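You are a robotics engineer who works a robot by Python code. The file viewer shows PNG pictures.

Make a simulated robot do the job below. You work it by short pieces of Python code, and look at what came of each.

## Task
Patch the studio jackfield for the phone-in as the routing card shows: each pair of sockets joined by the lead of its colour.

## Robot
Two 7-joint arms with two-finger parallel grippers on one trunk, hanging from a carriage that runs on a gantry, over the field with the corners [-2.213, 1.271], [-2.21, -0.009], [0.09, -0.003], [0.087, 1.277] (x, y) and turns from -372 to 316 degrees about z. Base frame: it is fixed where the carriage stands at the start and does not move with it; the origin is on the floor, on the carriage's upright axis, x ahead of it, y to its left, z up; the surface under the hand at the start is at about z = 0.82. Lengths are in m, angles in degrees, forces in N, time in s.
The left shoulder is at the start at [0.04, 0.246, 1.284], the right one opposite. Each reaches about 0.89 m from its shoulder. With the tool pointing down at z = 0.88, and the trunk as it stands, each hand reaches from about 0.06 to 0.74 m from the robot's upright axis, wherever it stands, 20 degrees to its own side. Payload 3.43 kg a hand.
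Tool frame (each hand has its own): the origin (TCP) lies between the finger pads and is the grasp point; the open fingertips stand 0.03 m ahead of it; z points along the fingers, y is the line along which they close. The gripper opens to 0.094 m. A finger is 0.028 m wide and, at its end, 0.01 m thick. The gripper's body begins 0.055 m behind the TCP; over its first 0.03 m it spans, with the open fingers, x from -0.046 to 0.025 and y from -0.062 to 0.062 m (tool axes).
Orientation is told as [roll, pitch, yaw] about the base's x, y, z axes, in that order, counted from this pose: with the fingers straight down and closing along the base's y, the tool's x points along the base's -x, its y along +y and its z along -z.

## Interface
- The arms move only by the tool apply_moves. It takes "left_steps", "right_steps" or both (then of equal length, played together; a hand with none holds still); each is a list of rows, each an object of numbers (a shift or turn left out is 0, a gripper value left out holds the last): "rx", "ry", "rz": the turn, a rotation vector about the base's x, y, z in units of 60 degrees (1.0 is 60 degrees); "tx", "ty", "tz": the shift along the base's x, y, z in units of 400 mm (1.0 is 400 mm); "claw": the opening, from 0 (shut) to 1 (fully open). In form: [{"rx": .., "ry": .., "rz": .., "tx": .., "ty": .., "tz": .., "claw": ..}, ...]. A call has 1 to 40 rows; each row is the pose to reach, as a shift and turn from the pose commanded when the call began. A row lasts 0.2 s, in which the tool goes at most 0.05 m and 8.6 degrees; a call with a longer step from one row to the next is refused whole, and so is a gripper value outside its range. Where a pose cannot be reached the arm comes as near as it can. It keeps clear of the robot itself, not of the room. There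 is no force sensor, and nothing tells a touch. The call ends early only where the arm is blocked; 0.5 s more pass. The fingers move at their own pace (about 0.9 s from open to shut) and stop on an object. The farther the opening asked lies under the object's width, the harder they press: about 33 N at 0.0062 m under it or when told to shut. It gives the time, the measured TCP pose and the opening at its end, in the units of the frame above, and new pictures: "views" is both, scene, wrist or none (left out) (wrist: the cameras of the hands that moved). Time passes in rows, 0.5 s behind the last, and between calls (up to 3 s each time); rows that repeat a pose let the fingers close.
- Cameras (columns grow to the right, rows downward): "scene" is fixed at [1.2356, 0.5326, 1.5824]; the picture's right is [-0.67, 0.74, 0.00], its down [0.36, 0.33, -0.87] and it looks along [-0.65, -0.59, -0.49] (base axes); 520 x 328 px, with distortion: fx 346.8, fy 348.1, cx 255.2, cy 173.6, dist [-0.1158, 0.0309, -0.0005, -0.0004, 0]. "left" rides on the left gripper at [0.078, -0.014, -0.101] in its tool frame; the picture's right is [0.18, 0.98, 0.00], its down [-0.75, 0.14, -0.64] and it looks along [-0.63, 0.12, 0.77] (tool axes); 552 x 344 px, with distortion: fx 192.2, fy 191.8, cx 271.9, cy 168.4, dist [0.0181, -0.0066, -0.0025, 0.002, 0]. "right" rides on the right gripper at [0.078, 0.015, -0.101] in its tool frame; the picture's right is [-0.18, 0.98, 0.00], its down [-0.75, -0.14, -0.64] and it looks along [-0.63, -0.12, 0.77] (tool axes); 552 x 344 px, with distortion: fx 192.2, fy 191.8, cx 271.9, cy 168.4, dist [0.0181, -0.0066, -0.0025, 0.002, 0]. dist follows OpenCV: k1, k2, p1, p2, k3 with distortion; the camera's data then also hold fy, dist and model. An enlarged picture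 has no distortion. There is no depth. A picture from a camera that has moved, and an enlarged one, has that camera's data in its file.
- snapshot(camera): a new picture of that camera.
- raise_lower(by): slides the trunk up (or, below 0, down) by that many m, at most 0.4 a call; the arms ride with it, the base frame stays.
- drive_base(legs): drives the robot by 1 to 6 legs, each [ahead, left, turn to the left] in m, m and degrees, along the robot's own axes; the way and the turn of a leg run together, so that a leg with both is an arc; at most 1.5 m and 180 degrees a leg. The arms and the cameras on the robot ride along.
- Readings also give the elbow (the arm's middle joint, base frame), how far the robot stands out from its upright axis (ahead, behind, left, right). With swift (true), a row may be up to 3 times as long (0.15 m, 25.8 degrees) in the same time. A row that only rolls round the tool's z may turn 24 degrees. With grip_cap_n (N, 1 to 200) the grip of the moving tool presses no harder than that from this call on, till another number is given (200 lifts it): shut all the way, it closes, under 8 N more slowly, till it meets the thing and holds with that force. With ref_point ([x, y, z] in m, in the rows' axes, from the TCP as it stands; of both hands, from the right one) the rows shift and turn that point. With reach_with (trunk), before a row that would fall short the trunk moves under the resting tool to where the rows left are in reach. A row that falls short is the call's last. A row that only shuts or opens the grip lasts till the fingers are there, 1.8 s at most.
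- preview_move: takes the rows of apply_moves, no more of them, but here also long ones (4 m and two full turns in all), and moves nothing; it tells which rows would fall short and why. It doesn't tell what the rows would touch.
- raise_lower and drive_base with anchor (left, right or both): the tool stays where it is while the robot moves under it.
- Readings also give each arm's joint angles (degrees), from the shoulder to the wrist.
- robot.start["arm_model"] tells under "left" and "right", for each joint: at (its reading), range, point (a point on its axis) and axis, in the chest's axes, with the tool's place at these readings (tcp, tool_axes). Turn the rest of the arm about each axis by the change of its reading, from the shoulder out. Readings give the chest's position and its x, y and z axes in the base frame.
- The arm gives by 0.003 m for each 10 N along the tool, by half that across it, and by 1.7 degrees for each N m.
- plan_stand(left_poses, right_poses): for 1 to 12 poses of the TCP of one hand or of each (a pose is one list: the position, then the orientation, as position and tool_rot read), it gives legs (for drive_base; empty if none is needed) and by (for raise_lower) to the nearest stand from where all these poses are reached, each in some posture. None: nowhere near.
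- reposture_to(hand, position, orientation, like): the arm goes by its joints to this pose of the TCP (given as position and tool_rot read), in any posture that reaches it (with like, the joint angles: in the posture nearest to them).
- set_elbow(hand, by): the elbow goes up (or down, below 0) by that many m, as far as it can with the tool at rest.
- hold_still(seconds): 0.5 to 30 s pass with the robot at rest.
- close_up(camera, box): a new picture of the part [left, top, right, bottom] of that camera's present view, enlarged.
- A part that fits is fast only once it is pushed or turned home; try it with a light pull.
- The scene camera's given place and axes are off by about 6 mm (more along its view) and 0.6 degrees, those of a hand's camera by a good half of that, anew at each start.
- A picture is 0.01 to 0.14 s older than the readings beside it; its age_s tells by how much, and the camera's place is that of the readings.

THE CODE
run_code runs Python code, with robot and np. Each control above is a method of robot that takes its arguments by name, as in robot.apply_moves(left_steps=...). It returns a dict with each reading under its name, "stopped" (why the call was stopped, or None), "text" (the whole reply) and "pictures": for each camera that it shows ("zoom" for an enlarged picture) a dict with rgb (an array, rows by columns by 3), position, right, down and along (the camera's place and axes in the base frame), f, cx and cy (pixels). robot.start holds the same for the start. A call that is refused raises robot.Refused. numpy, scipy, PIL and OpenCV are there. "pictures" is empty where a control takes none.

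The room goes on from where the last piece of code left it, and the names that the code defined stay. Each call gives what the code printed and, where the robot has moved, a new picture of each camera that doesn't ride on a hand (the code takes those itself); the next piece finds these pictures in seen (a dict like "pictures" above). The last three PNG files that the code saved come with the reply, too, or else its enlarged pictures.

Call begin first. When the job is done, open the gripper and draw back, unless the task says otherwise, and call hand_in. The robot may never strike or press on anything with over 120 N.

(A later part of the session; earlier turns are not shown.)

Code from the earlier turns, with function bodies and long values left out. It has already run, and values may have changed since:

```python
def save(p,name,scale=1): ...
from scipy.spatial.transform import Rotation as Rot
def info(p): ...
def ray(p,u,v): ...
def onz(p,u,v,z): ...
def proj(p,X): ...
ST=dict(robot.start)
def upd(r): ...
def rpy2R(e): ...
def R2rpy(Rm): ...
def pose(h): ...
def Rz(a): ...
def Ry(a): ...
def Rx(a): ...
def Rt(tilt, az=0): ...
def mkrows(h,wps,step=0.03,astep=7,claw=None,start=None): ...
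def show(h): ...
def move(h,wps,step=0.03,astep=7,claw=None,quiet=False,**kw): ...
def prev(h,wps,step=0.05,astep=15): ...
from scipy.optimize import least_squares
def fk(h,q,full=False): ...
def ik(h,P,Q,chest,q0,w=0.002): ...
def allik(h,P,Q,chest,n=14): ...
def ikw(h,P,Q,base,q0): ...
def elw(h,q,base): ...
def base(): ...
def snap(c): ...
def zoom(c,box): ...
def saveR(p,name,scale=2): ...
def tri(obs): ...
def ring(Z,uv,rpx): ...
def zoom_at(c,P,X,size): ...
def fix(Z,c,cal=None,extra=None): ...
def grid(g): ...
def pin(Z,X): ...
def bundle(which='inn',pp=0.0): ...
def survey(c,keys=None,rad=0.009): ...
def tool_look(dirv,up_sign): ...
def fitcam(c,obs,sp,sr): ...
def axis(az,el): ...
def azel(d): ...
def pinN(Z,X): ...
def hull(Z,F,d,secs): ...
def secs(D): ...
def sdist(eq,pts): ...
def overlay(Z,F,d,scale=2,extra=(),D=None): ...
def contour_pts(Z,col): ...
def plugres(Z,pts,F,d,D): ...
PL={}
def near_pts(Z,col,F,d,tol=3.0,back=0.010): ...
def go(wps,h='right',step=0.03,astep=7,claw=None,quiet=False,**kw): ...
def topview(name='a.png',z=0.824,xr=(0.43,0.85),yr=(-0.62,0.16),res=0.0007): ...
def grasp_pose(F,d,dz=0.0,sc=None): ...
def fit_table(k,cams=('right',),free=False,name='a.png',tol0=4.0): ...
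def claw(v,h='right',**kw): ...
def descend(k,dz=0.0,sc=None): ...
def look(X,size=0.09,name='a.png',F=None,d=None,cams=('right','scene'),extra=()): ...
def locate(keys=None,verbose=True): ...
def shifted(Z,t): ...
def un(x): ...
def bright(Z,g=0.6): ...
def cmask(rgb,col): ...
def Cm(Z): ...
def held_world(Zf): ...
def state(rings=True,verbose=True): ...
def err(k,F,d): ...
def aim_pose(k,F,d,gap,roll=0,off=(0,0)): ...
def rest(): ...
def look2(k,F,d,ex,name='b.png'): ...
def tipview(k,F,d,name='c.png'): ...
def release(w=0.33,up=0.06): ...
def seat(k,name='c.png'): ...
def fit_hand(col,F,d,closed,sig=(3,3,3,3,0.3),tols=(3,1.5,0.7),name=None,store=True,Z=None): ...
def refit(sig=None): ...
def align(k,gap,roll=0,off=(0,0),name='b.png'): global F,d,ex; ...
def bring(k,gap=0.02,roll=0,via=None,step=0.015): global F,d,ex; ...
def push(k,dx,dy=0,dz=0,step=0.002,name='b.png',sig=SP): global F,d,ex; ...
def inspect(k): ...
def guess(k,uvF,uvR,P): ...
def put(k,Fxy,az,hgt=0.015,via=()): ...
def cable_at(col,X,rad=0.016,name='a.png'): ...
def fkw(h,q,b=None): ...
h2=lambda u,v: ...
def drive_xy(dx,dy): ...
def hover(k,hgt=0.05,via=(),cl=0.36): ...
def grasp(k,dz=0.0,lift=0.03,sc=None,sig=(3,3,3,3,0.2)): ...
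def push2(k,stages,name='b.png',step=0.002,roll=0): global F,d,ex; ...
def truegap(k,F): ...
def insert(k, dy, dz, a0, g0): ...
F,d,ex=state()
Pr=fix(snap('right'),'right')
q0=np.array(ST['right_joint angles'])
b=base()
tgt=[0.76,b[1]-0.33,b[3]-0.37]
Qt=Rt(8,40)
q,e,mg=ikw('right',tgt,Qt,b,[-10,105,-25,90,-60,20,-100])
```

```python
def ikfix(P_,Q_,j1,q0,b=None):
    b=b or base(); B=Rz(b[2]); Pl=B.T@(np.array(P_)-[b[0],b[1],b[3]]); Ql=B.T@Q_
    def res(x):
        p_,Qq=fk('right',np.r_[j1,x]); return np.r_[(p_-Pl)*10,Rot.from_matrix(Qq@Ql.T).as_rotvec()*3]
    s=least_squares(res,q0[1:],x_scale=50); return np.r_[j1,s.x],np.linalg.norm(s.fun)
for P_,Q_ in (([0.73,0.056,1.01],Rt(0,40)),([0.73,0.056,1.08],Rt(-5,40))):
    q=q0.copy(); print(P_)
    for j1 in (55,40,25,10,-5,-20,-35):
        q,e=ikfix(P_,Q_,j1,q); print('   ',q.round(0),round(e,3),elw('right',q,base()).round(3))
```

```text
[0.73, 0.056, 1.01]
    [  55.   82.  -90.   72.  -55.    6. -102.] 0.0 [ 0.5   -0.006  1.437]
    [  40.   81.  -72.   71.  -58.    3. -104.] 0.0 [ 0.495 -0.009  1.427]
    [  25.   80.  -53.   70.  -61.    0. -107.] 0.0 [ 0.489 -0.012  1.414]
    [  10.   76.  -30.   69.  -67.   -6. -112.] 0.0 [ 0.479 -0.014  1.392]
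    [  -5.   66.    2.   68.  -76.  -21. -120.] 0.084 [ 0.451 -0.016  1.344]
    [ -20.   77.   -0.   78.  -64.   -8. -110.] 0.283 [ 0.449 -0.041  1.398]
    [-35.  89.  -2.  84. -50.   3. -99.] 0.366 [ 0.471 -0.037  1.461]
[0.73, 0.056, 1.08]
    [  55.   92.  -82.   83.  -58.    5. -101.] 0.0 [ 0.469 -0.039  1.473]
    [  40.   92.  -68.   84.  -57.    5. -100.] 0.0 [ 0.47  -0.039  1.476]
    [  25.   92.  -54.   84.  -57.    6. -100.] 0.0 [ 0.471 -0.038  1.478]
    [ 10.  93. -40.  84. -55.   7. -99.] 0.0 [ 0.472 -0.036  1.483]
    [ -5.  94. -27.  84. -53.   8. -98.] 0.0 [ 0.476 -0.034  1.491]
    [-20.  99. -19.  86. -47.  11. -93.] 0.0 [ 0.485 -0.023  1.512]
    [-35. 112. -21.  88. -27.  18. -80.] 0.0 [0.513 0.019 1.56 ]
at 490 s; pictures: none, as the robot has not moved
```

```python
go([([0.735,0.056,1.095],Rt(-5,40))],step=0.008,astep=3)
q0=np.array(ST['right_joint angles']); p,Q=pose('right'); q,e=ikfix(p,Q,10,np.array([10,95,-40,84,-55,7,-99.])); print(q.round(0),e)
for s_ in np.linspace(0,1,5): print('    ',fkw('right',q0+(q-q0)*s_)[0].round(3))
r=upd(robot.reposture_to(hand='right',position=[float(v) for v in p],orientation=[float(v) for v in R2rpy(Q)],like=[float(v) for v in q])); show('right')
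rest(); saveR(snap('scene'),'a.png',2)
prev('right',[([0.76,0.12,1.13],Rt(-5,40)),([0.76,0.10,1.26],Rt(-5,40))],0.02,5);
```

```text
right p [0.7365, 0.0553, 1.0938] rot [0.3, 5.1, -140.2] w 0.013 j [56.0, 91.7, -80.4, 83.0, -60.8, 4.7, -101.4] el [0.4713, -0.0401, 1.4716] chest 1.4824 stop None
[ 10.  93. -38.  84. -57.   7. -99.] 9.718761141745807e-12
     [0.737 0.058 1.095]
     [0.736 0.055 1.094]
     [0.736 0.054 1.094]
     [0.736 0.054 1.094]
     [0.736 0.055 1.094]
right p [0.7345, 0.0558, 1.093] rot [0.2, 5.1, -140.2] w 0.013 j [21.0, 92.3, -47.6, 83.3, -58.7, 5.9, -100.3] el [0.4742, -0.0378, 1.482] chest 1.4821 stop None
every row is in reach
at 497 s; pictures: scene, a.png
```

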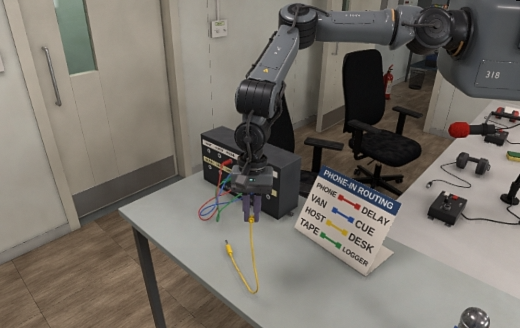

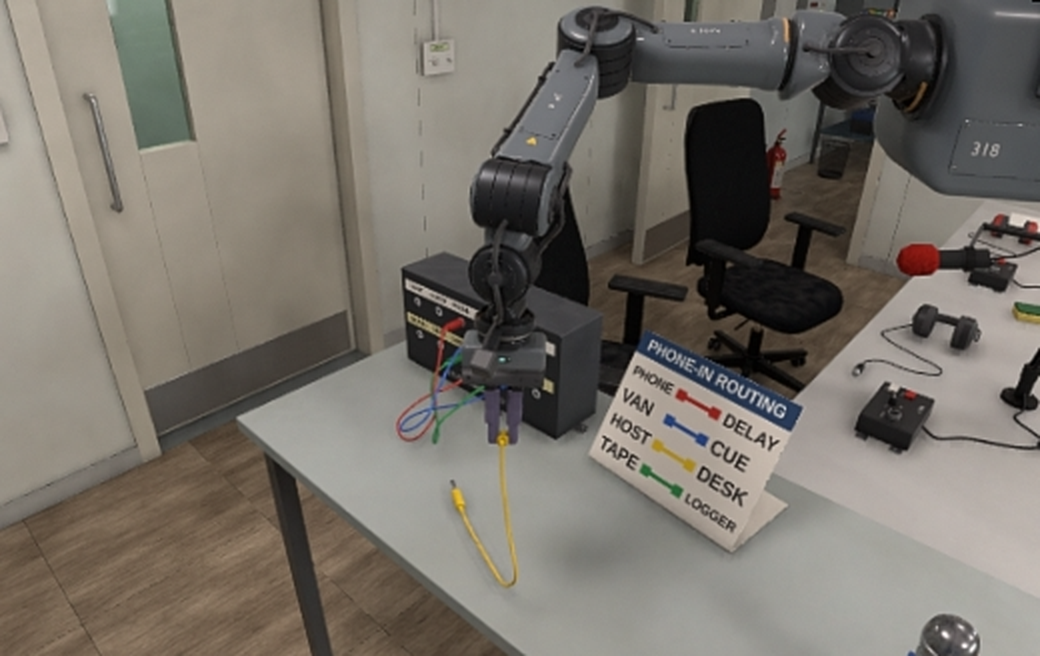

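```python
go([([0.72,0.03,1.17],Rt(-2,50)),([0.70,0.0,1.26],Rt(0,60))],step=0.008,astep=3)
upd(robot.raise_lower(by=0.06)); rest(); upd(robot.raise_lower(by=0.06)); upd(robot.hold_still(seconds=6)); show('right')
Zs_=fix(zoom('scene',[170,60,350,300]),'scene'); saveR(Zs_,'a.png',2); saveR(snap('right'),'b.png',2)
```

```text
right p [0.7004, 0.0017, 1.2612] rot [-0.1, -0.1, -120.2] w 0.013 j [20.9, 113.7, -41.5, 92.1, -70.5, 21.4, -120.7] el [0.4228, -0.0472, 1.6024] chest 1.4834 stop None
right p [0.7003, 0.0019, 1.3807] rot [-0.1, -0.1, -120.2] w 0.013 j [19.8, 114.5, -41.4, 92.5, -69.5, 22.1, -120.2] el [0.4222, -0.0467, 1.7238] chest 1.6032 stop None
at 512 s; pictures: scene, a.png, b.png
```

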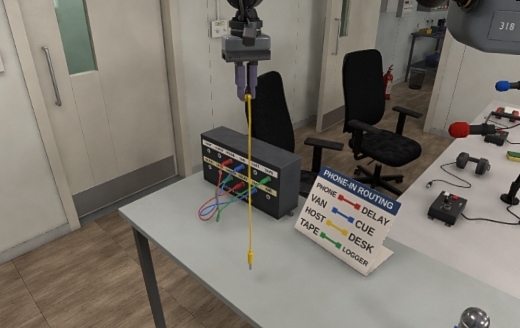

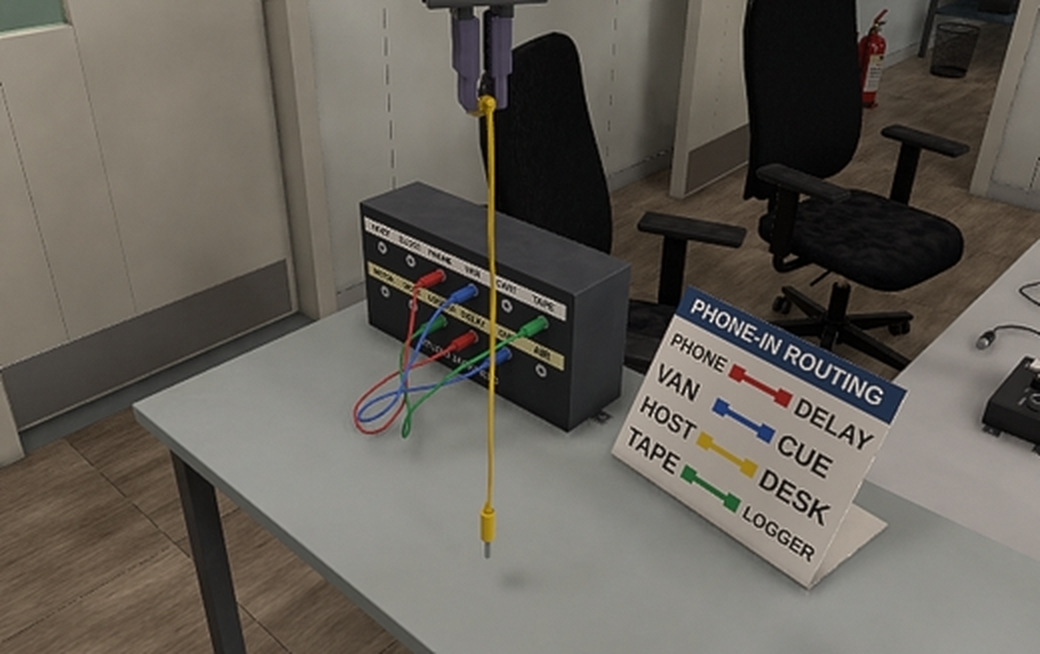

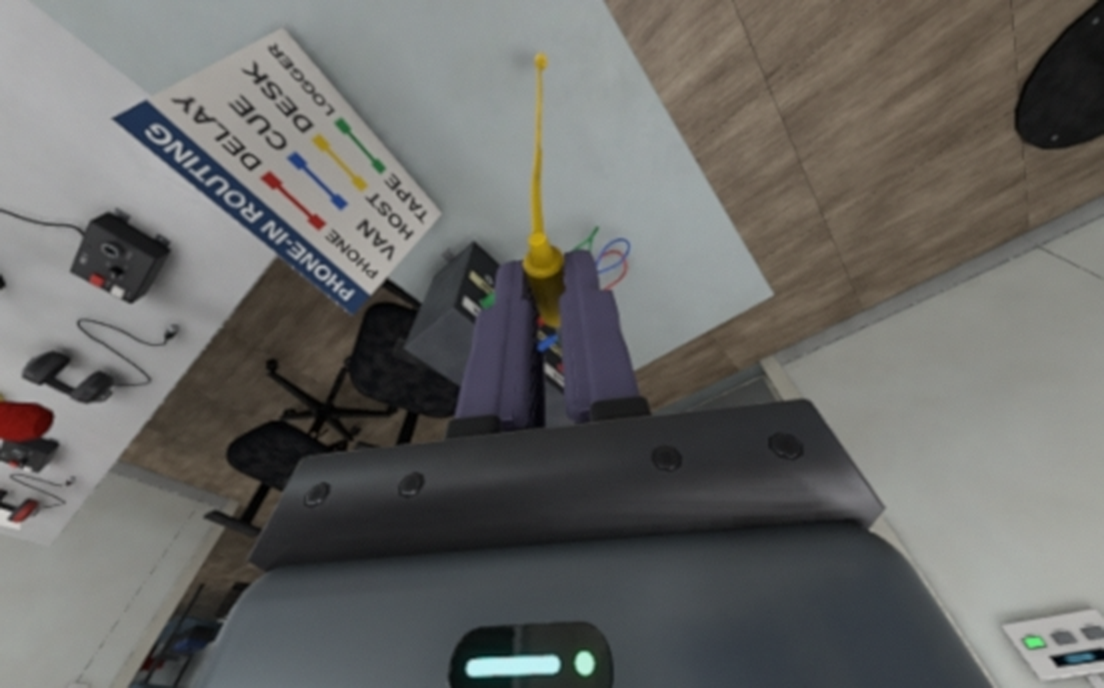

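```python
def drive_xy(dx,dy,**kw):
    h=np.radians(ST['robot x, y, heading'][2]); r=upd(robot.drive_base(legs=[[float(dx*np.cos(h)+dy*np.sin(h)),float(-dx*np.sin(h)+dy*np.cos(h)),0.0]],**kw))
    print(ST['robot x, y, heading'],ST['chest position'],ST['stopped']); return r
drive_xy(0,-0.17,anchor='right'); upd(robot.hold_still(seconds=3)); show('right')
go([([0.705,-0.01,1.35],Rt(0,60)),([0.705,-0.05,1.325],Rt(0,60)),([0.705,-0.11,1.29],Rt(0,60)),([0.705,-0.19,1.24],Rt(3,60)),([0.705,-0.26,1.185],Rt(6,60))],step=0.01,astep=3); rest()
saveR(snap('scene'),'a.png',2)
```

```text
[0.0789, 0.2284, 36.1] [0.0791, 0.2266, 1.6031] None
right p [0.7049, 0.0021, 1.381] rot [-0.1, -0.1, -119.9] w 0.013 j [-11.0, 107.0, 3.1, 103.4, -78.1, 14.4, -96.9] el [0.4859, -0.1773, 1.6957] chest 1.6031 stop None
right p [0.7042, -0.2588, 1.1853] rot [0.0, -5.7, -120.1] w 0.013 j [-8.3, 95.4, -36.3, 68.8, -53.5, 16.2, -130.3] el [0.4797, -0.2062, 1.6137] chest 1.6026 stop None
at 528 s; pictures: scene, a.png
```

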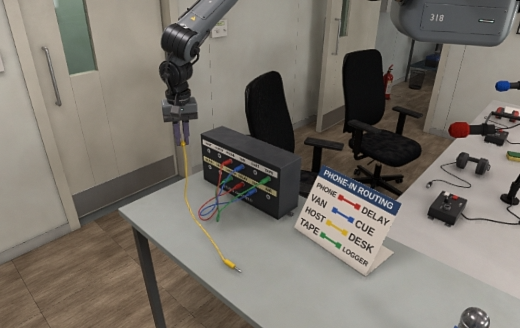

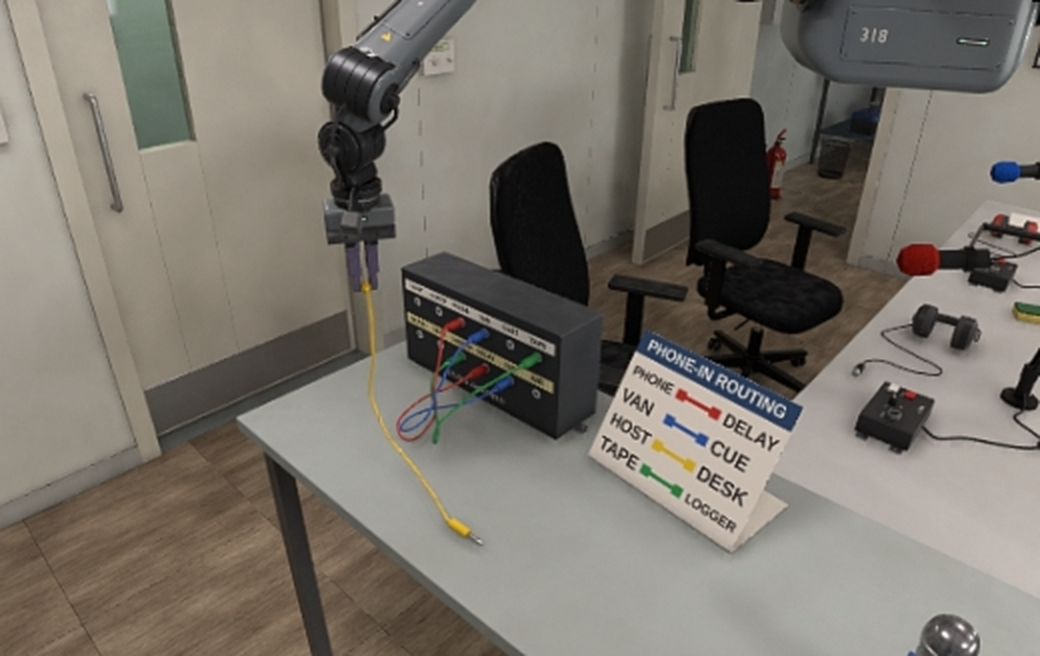

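```python
upd(robot.raise_lower(by=-0.03)); drive_xy(0,-0.09); upd(robot.raise_lower(by=-0.09)); drive_xy(0,-0.12); upd(robot.raise_lower(by=-0.055)); rest(); show('right')
topview('a.png'); saveR(snap('scene'),'b.png',2)
for rl in (20,-20): print(rl,(Rx(rl)@Rt(21))[:,2])
```

```text
[0.0797, 0.1363, 36.3] [0.08, 0.1354, 1.5748] None
[0.0821, 0.0142, 36.2] [0.0812, 0.0149, 1.4854] None
right p [0.7098, -0.4679, 1.0118] rot [0.0, -5.6, -120.0] w 0.013 j [-2.8, 93.6, -39.5, 67.5, -55.6, 14.6, -132.2] el [0.4814, -0.4167, 1.4347] chest 1.433 stop None
20 [-0.3584  0.3193 -0.8773]
-20 [-0.3584 -0.3193 -0.8773]
at 536 s; pictures: scene, a.png, b.png
```

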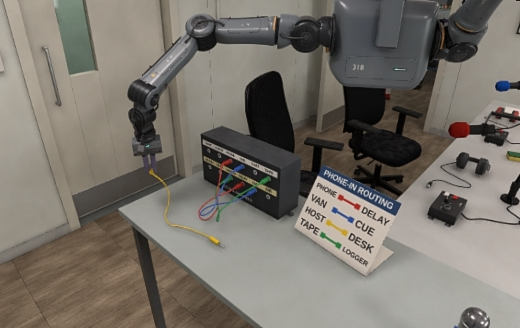

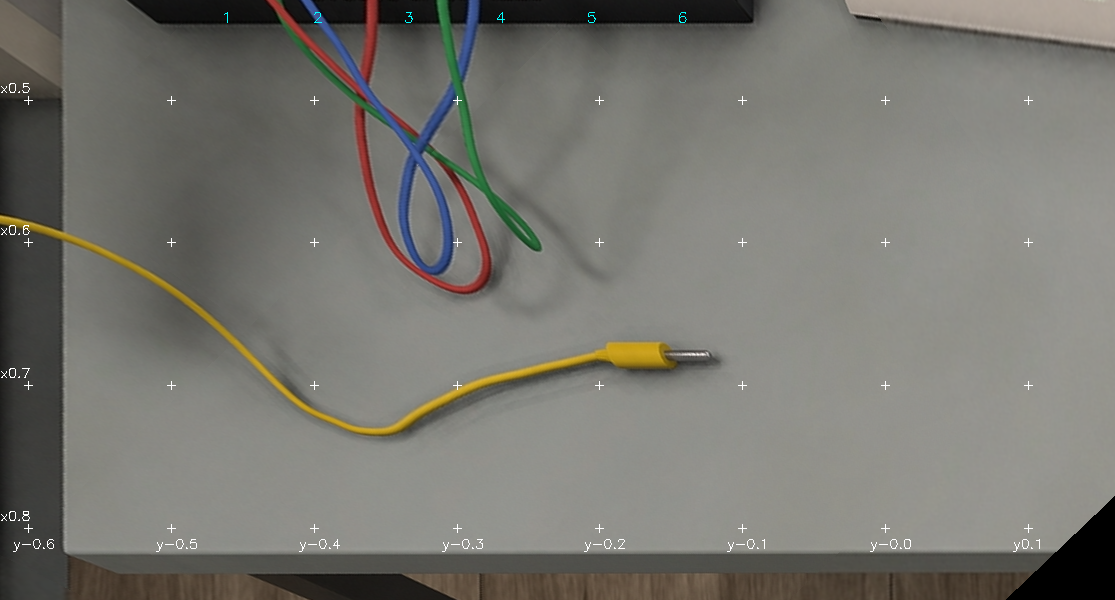

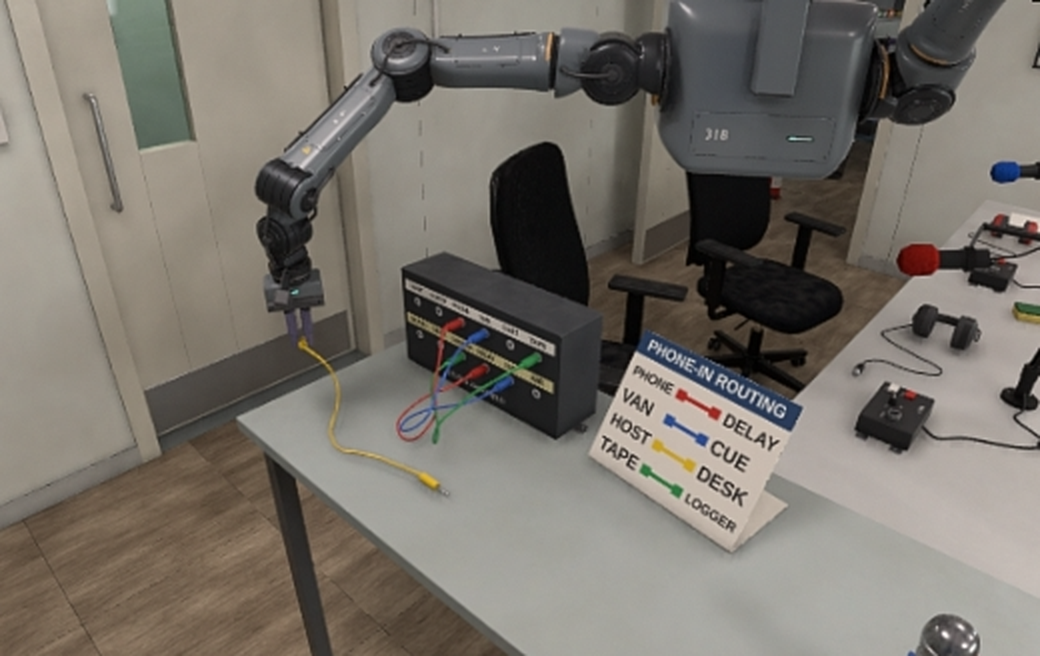

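```python
ROLL=20
refit((0.3,0.5,0.3,0.7,3.0))
bring('B2',0.025,roll=ROLL,via=lambda p,Q,pa,Qa:[(np.array([0.65,-0.45,0.97]),Rt(15,30)),(np.array([0.585,-0.42,0.935]),Rx(15)@Rt(21,5))],step=0.01)
saveR(zoom('scene',[125,120,290,290]),'c.png',2)
```

```text
fit [-0.18 -0.06 -0.19 -0.36 -1.1  -0.13] n 99 med 0.05 Fc [  5.7 -10.7 169.6] tool F [-21.4   0.5  37.8] tilt 21.4
right p [0.5349, -0.4075, 0.925] rot [-21.3, -19.9, -171.9] w 0.013 j [-24.5, 93.0, -46.6, 78.7, -29.1, 40.9, -64.9] el [0.4763, -0.4232, 1.4189] chest 1.433 stop None
fit [-0.12 -0.16 -0.08 -0.1   1.74 -0.19] n 110 med 0.07 Fc [  5.5 -10.2 169.2] tool F [-20.7  -0.1  36.3] tilt 19.8
locate ['B1', 'B6'] [-0.12 -0.32  0.22 -0.    0.01  0.02] rms 0.001
B2: tip gap 26.7  dy -0.80 dz 0.02 | face gap 56.4 dy -0.53 dz -0.73 | az,el [0.52 1.45]
at 542 s; pictures: scene, b.png, c.png
```

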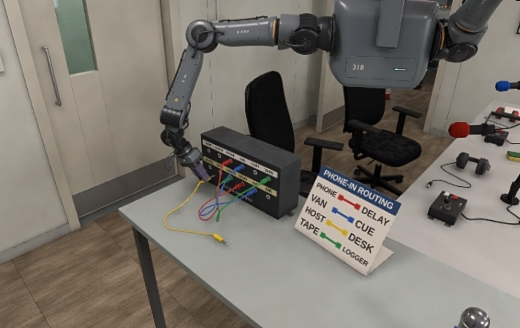

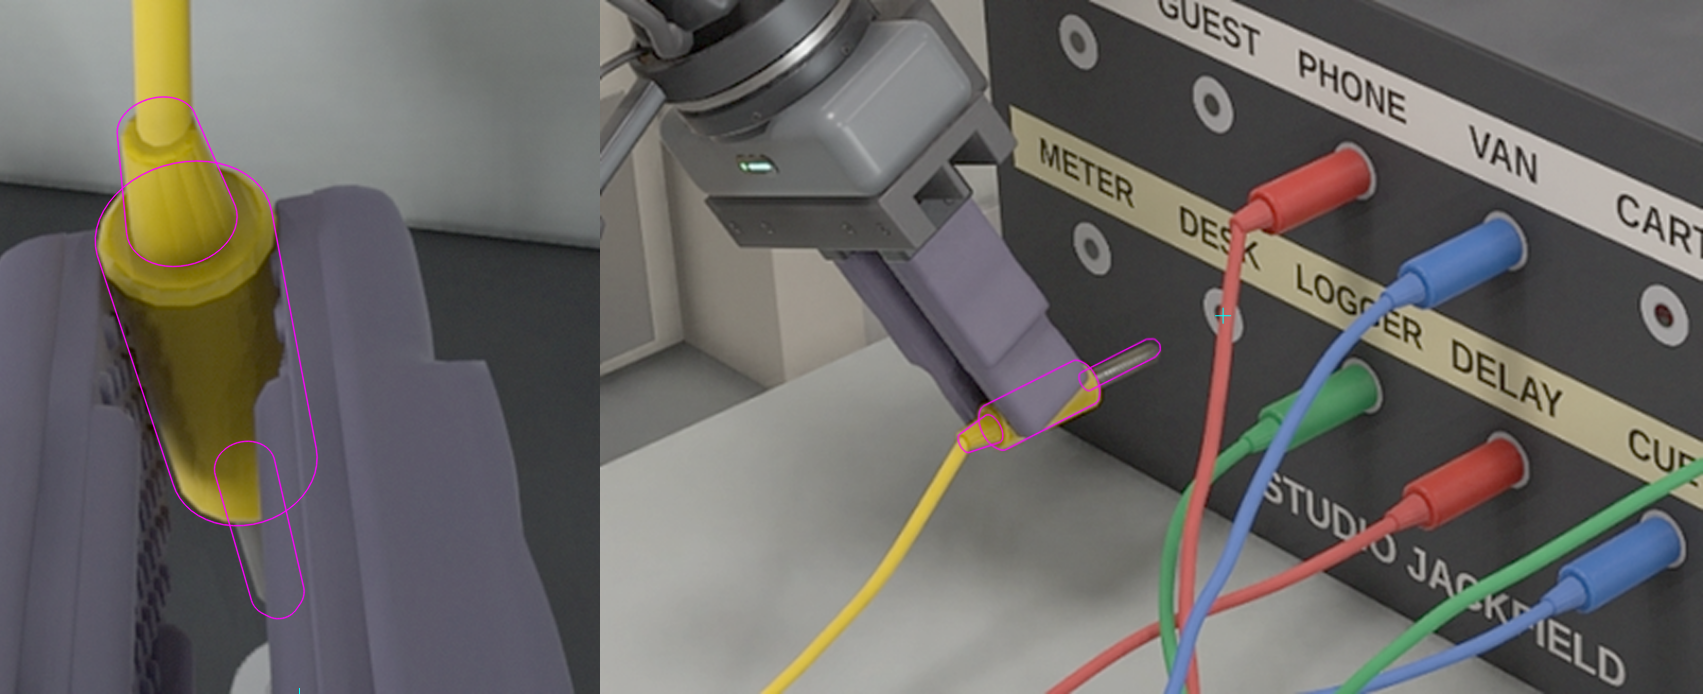

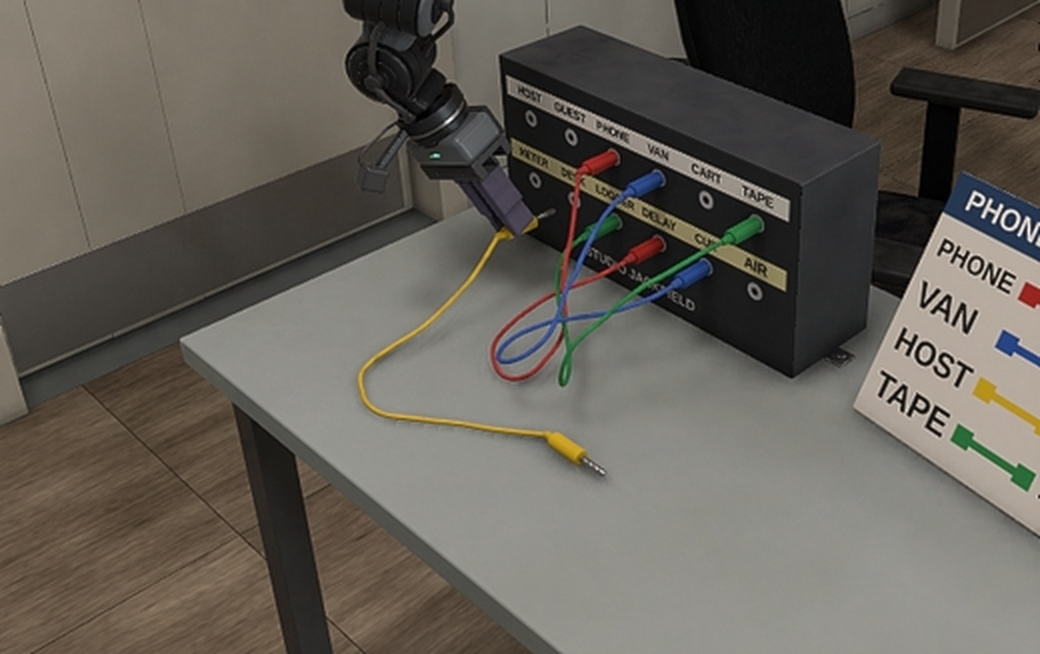

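```python
align('B2',0.006,roll=ROLL); tipview('B2',F,d)
```

```text
fit [ 0.02  0.23  0.02  0.27 -0.79  0.12] n 101 med 0.05 Fc [  5.8 -10.5 169.3] tool F [-21.5  -0.1  37.2] tilt 20.5
locate ['B1', 'B6'] [ 1.44 -0.39  0.13  0.03 -0.01 -0.03] rms 0.005
B2: tip gap 5.2  dy 1.64 dz 1.68 | face gap 34.9 dy 1.65 dz 1.81 | az,el [ 0.01 -0.25]
at 543 s; pictures: scene, b.png, c.png
```

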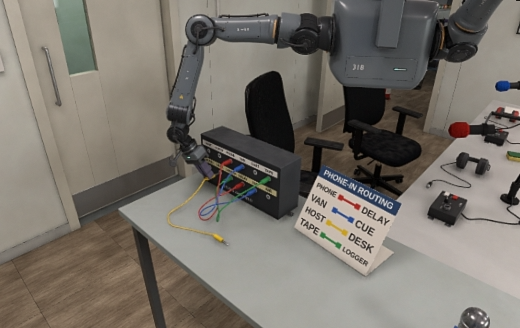

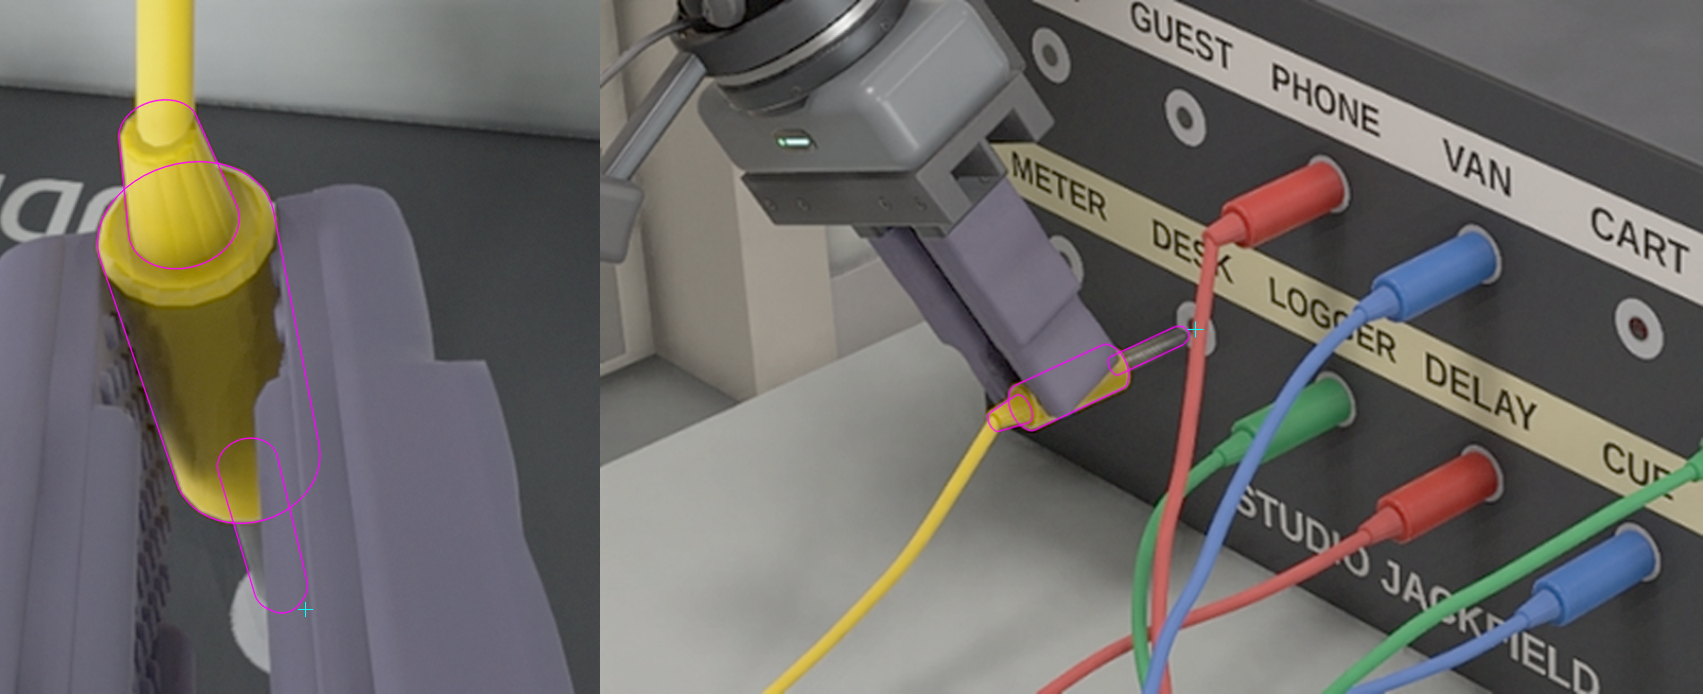

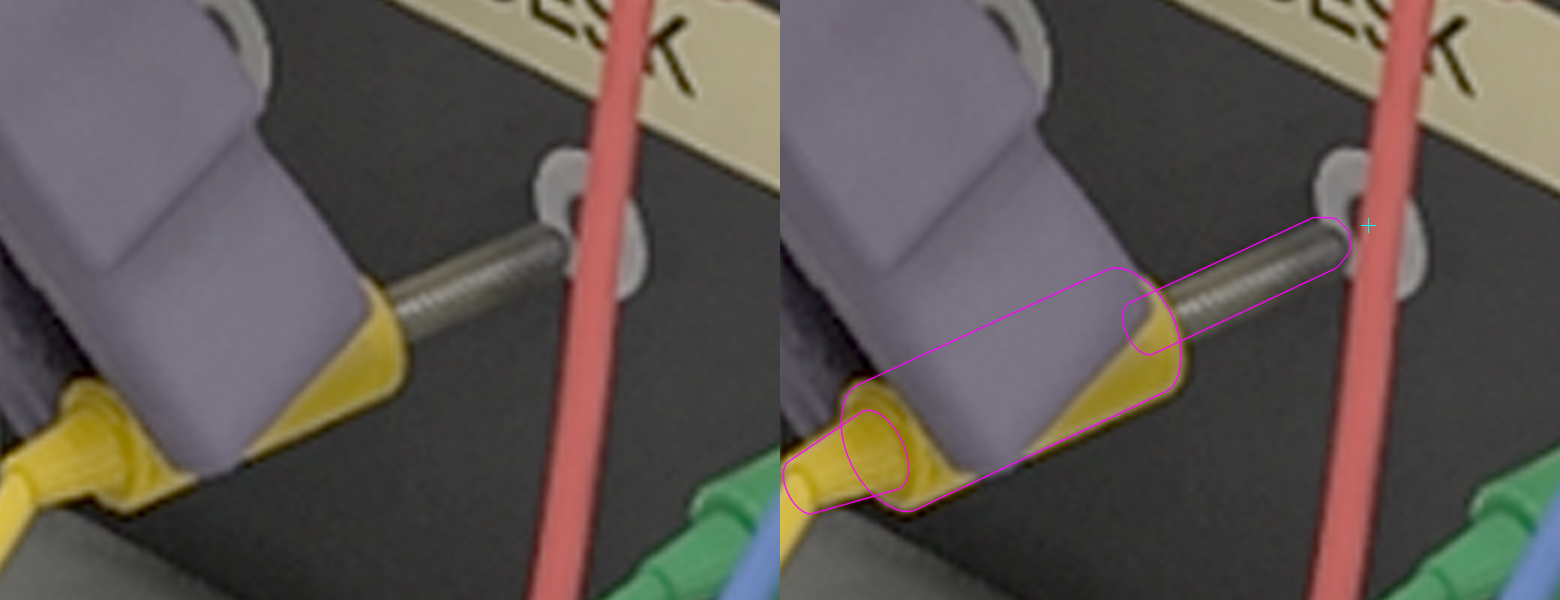

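```python
l=Rx(ROLL).T@np.array([0,-1.5,-1.0])
push2('B2',[(0,l[1],l[2],0.8)],roll=ROLL); tipview('B2',F,d)
```

```text
fit [-0.01  0.01  0.    0.07 -0.09  0.14] n 101 med 0.06 Fc [  5.9 -10.5 169.3] tool F [-19.6   0.8  38.3] tilt 20.6
B2: tip gap 5.4  dy -0.53 dz -0.61 | face gap 35.1 dy -0.22 dz -0.62 | az,el [0.58 0.01]
   real gap 35.90 [0.5133, -0.4074, 0.9271] [-21.1, -19.3, -172.0]
at 545 s; pictures: scene, b.png, c.png
```

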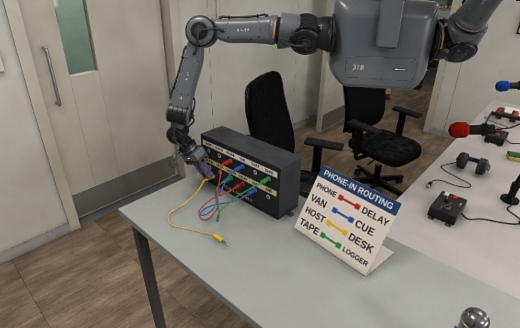

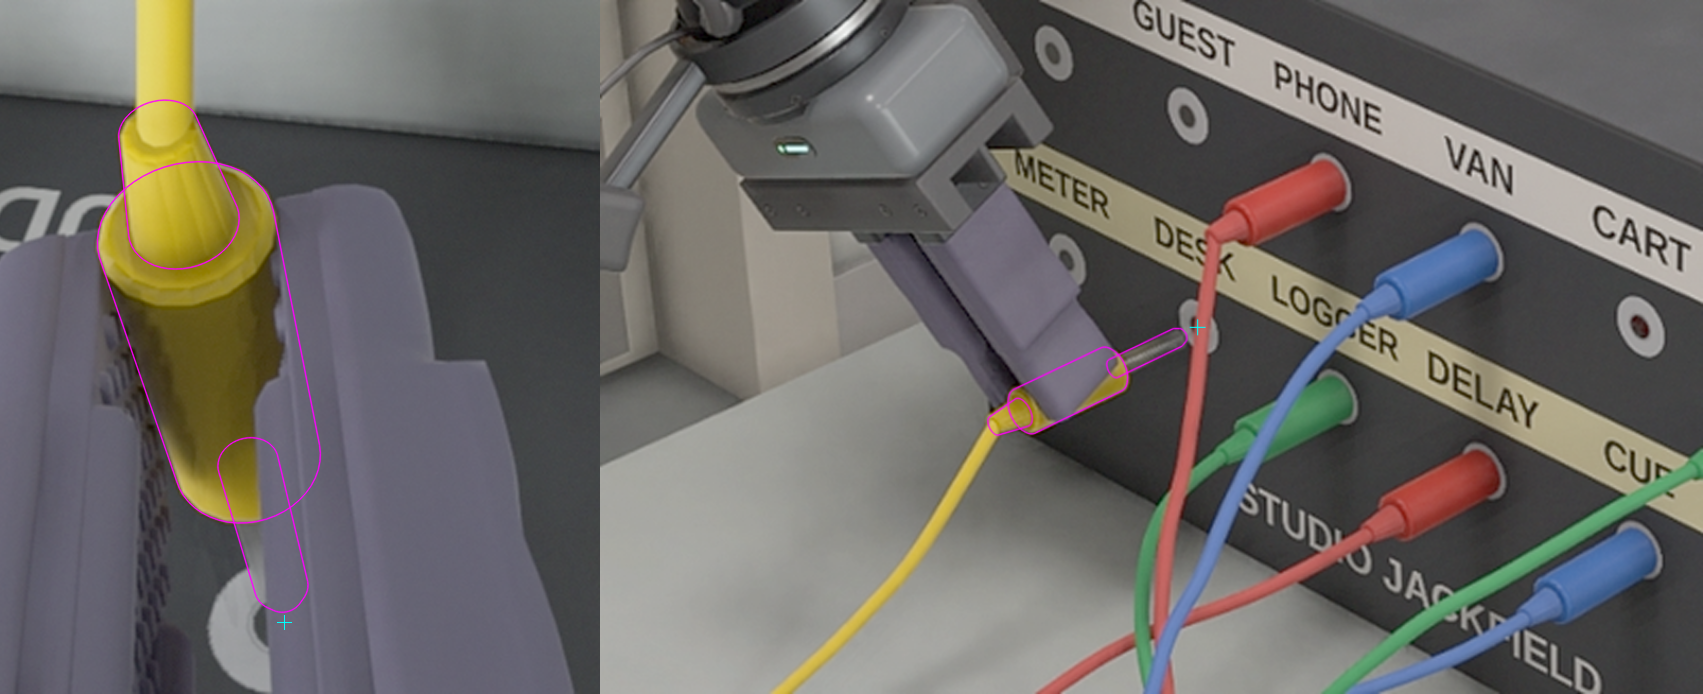

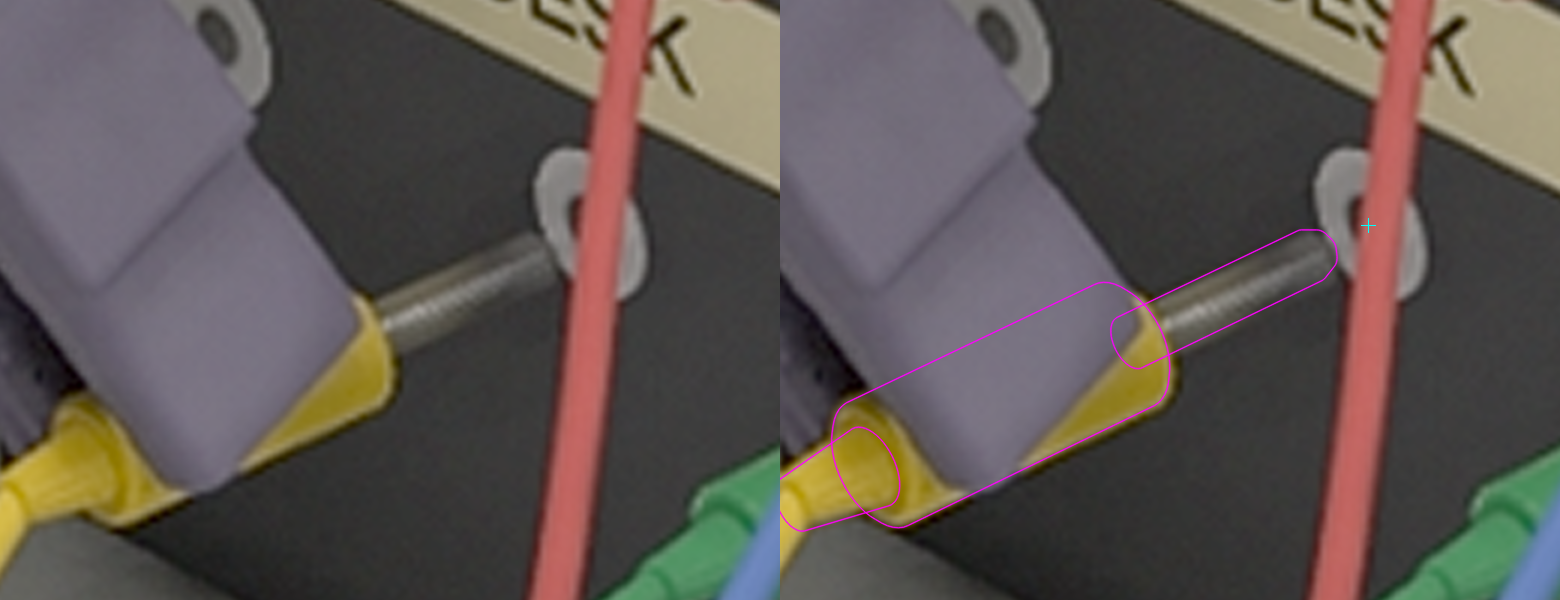

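```python
ok=insert('B2',0.3,0.6,0.5,34.8); print(ok)
```

```text
fit [-0.16 -0.16 -0.   -0.45  0.66 -0.02] n 108 med 0.06 Fc [  5.5 -10.3 169.1] tool F [-18.1  -0.4  36.8] tilt 20.3
B2: tip gap -5.3  dy -0.04 dz 1.14 | face gap 24.4 dy 0.09 dz 0.47 | az,el [0.25 1.3 ]
   real gap 23.75 [0.5022, -0.4078, 0.9267] [-21.8, -20.0, -171.9]
fit [0.07 0.15 0.01 0.51 0.3  0.08] n 101 med 0.05 Fc [  5.9 -10.2 169.1] tool F [-18.8  -1.1  36.6] tilt 19.7
B2: tip gap -20.0  dy -0.49 dz 1.22 | face gap 9.7 dy 0.23 dz 0.22 | az,el [1.39 1.91]
   real gap 9.44 [0.4876, -0.4085, 0.9261] [-21.5, -20.3, -171.5]
cmd -2
fit [ 0.01  0.02  0.    0.03 -0.09  0.1 ] n 99 med 0.04 Fc [  5.9 -10.2 169.1] tool F [-21.2  -0.1  35.2] tilt 19.7
B2: tip gap -23.9  dy -0.64 dz 1.01 | face gap 5.7 dy 0.16 dz -0.11 | az,el [1.56 2.17]
   real gap 5.98 [0.4843, -0.4068, 0.9246] [-21.7, -20.6, -171.2]
cmd -6
fit [-0.03 -0.    0.   -0.    0.05  0.1 ] n 99 med 0.04 Fc [  5.9 -10.2 169.1] tool F [-21.3  -0.1  36.2] tilt 19.8
B2: tip gap -30.0  dy -0.69 dz 1.12 | face gap -0.4 dy -0.00 dz 0.12 | az,el [1.33 1.94]
   real gap -0.56 [0.4786, -0.4075, 0.9258] [-21.8, -20.5, -171.4]
cmd -12 gap -0.5556575860732882
fit [-0.01 -0.    0.   -0.02 -0.    0.11] n 102 med 0.04 Fc [  5.9 -10.2 169.1] tool F [-20.4  -1.2  36.6] tilt 19.7
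B2: tip gap -29.9  dy -0.47 dz 1.17 | face gap -0.3 dy -0.00 dz 0.20 | az,el [0.9  1.86]
   real gap -0.57 [0.4784, -0.4078, 0.9259] [-21.7, -20.2, -171.9]
fit [-0.01  0.    0.   -0.    0.04  0.1 ] n 102 med 0.04 Fc [  5.9 -10.2 169. ] tool F [-21.8  -0.5  36.6] tilt 19.7
B2: tip gap -30.2  dy -0.49 dz 0.94 | face gap -0.5 dy -0.04 dz 0.14 | az,el [0.86 1.54]
   real gap -0.74 [0.4783, -0.4077, 0.9261] [-21.6, -19.9, -171.8]
True
at 556 s; pictures: scene, b.png
```

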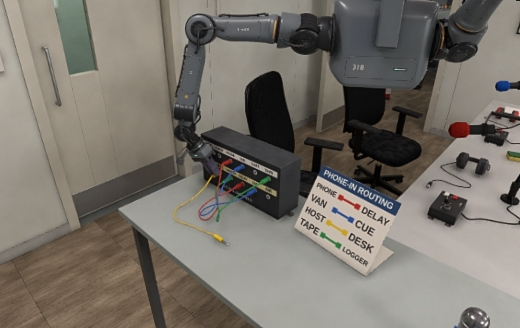

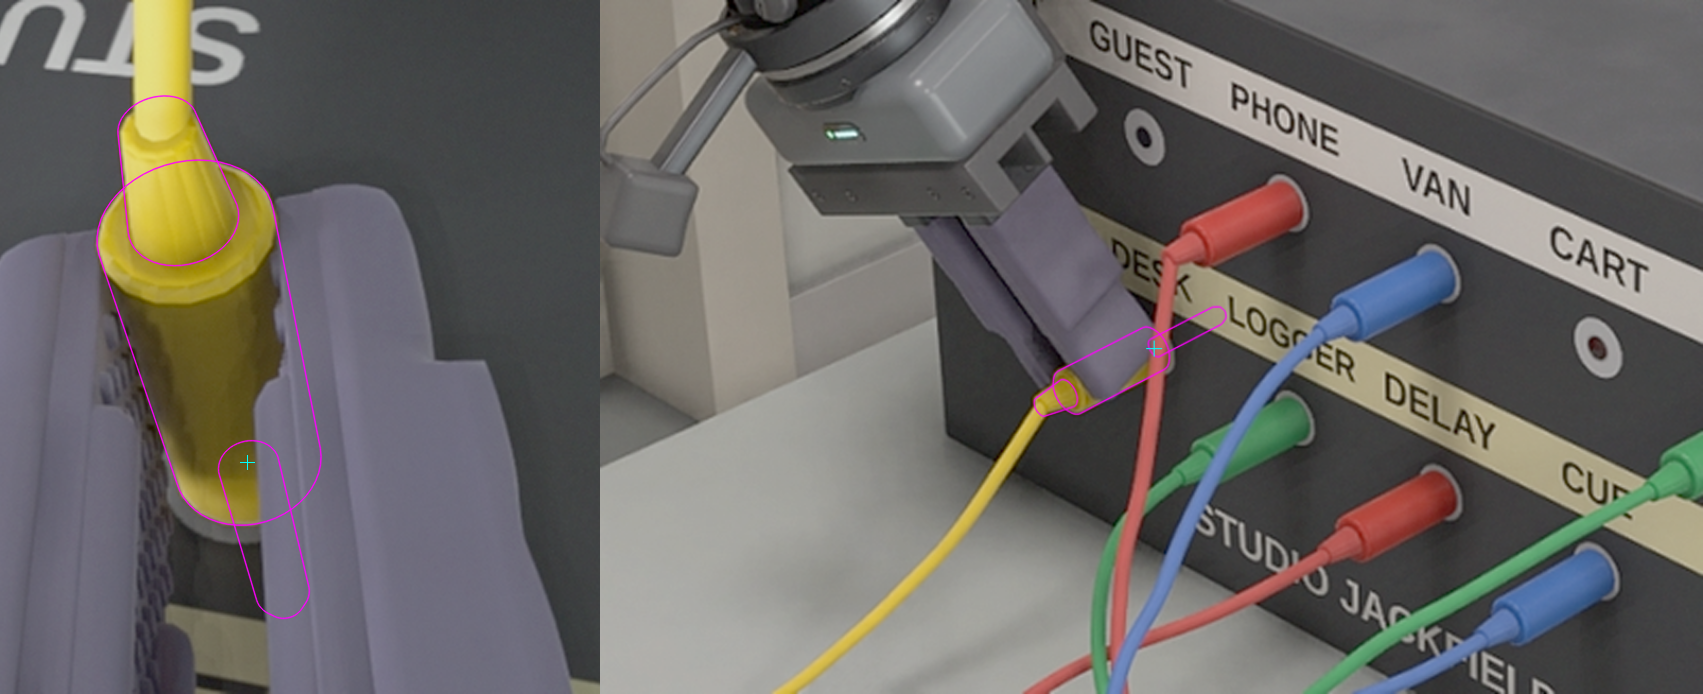

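```python
push2('B2',[(14,0,-0.3,0.8)],roll=ROLL); push2('B2',[(-13,0,0.3,-1.0)],roll=ROLL)
release(w=0.3,up=0.07); ROLL=0
p,Q=pose('right'); go([([0.54,-0.44,1.06],Rx(8)@Rt(15,0))],quiet=True)
inspect('B2')
```

```text
fit [ 0.03  0.    0.   -0.03  0.35  0.12] n 101 med 0.04 Fc [  5.9 -10.1 169. ] tool F [-21.2   0.5  35.6] tilt 19.4
B2: tip gap -30.4  dy -0.55 dz 0.61 | face gap -0.7 dy -0.01 dz 0.16 | az,el [1.05 0.87]
   real gap -0.96 [0.4777, -0.4071, 0.9262] [-21.5, -19.0, -171.9]
fit [0.01 0.01 0.   0.05 0.13 0.11] n 101 med 0.03 Fc [  5.9 -10.  169. ] tool F [-20.9   1.1  36.2] tilt 19.0
B2: tip gap -30.4  dy -0.51 dz 0.87 | face gap -0.7 dy -0.01 dz 0.05 | az,el [0.96 1.57]
   real gap -0.84 [0.4779, -0.4071, 0.9259] [-21.5, -19.3, -172.1]
locate ['B1', 'T1', 'T2', 'T5', 'B6'] [-0.14 -0.05  0.45 -0.12  0.06 -0.05] rms 0.034
at 566 s; pictures: scene, b.png, a.png, c.png
```

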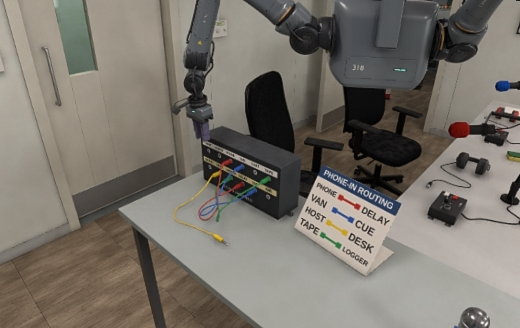

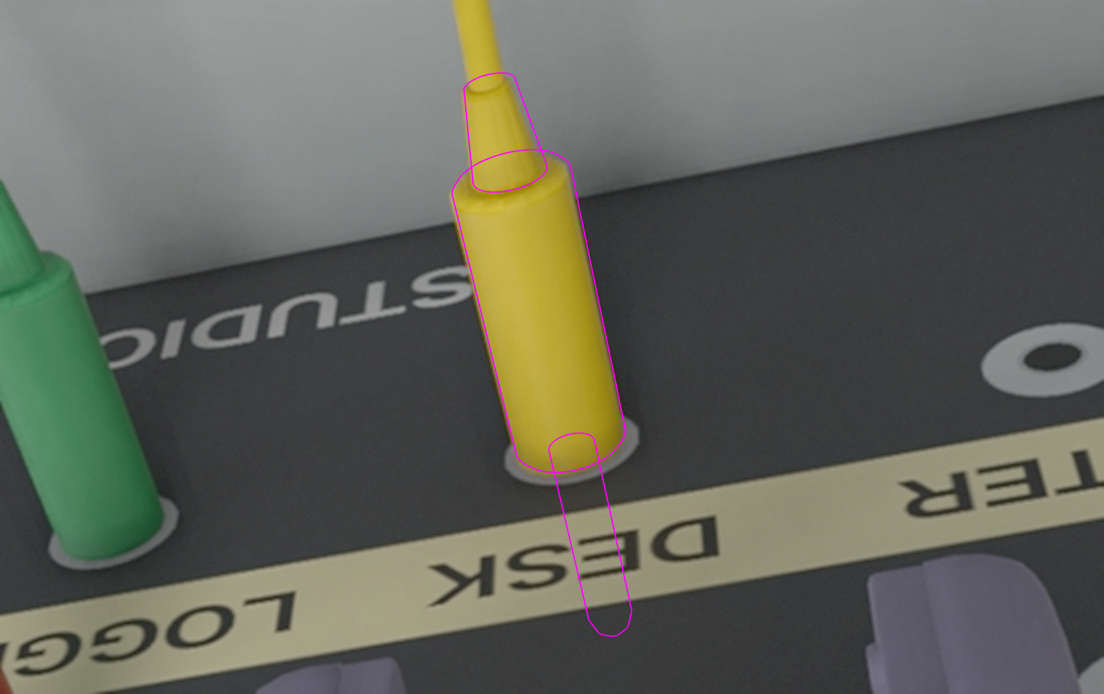

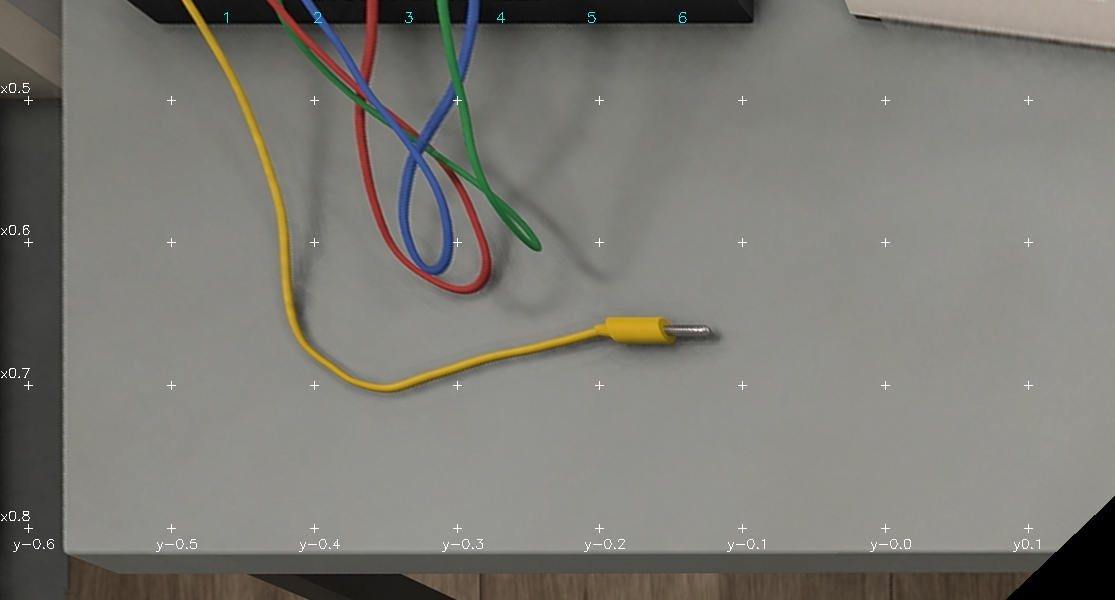

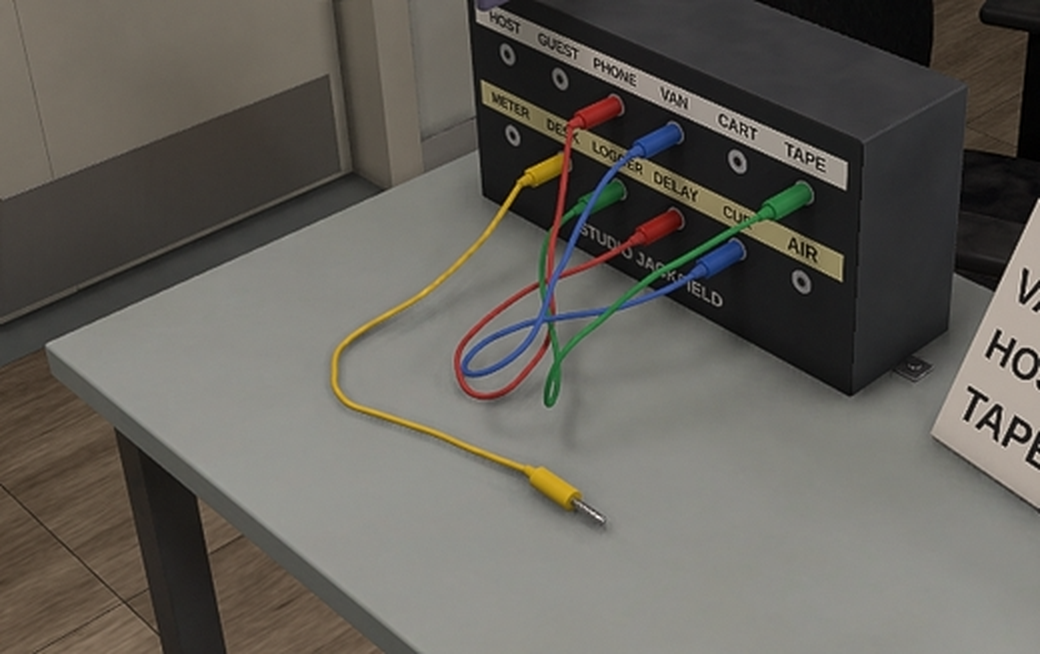

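```python
PL['yB']=dict(col='yellow',F=np.array([0.666,-0.147,0.8287]),d=axis(-91,0))
fit_table('yB',('scene',),tol0=7)
g,Q=grasp_pose(PL['yB']['F'],PL['yB']['d'])
hover('yB',0.04,[([0.62,-0.32,1.08],Rt(10,-40)),(g+[0.005,0,0.13],Q)],0.29); fit_table('yB',('right','scene'))
```

```text
yB F [ 0.665  -0.1482  0.8287] az,el [-90.  -0.] moved mm [-1.  -1.2  0. ] med 0.42 [67]
right p [0.6652, -0.1792, 0.8965] rot [-0.3, -22.1, 90.0] w 0.0272 j [-6.7, 68.6, -22.1, 83.0, -48.3, 1.9, 26.1] el [0.4542, -0.4019, 1.2938] chest 1.4321 stop None
yB F [ 0.6647 -0.1478  0.8287] az,el [-90.3   0. ] moved mm [-0.2  0.5 -0. ] med 0.72 [131, 62]
at 571 s; pictures: scene, a.png
```

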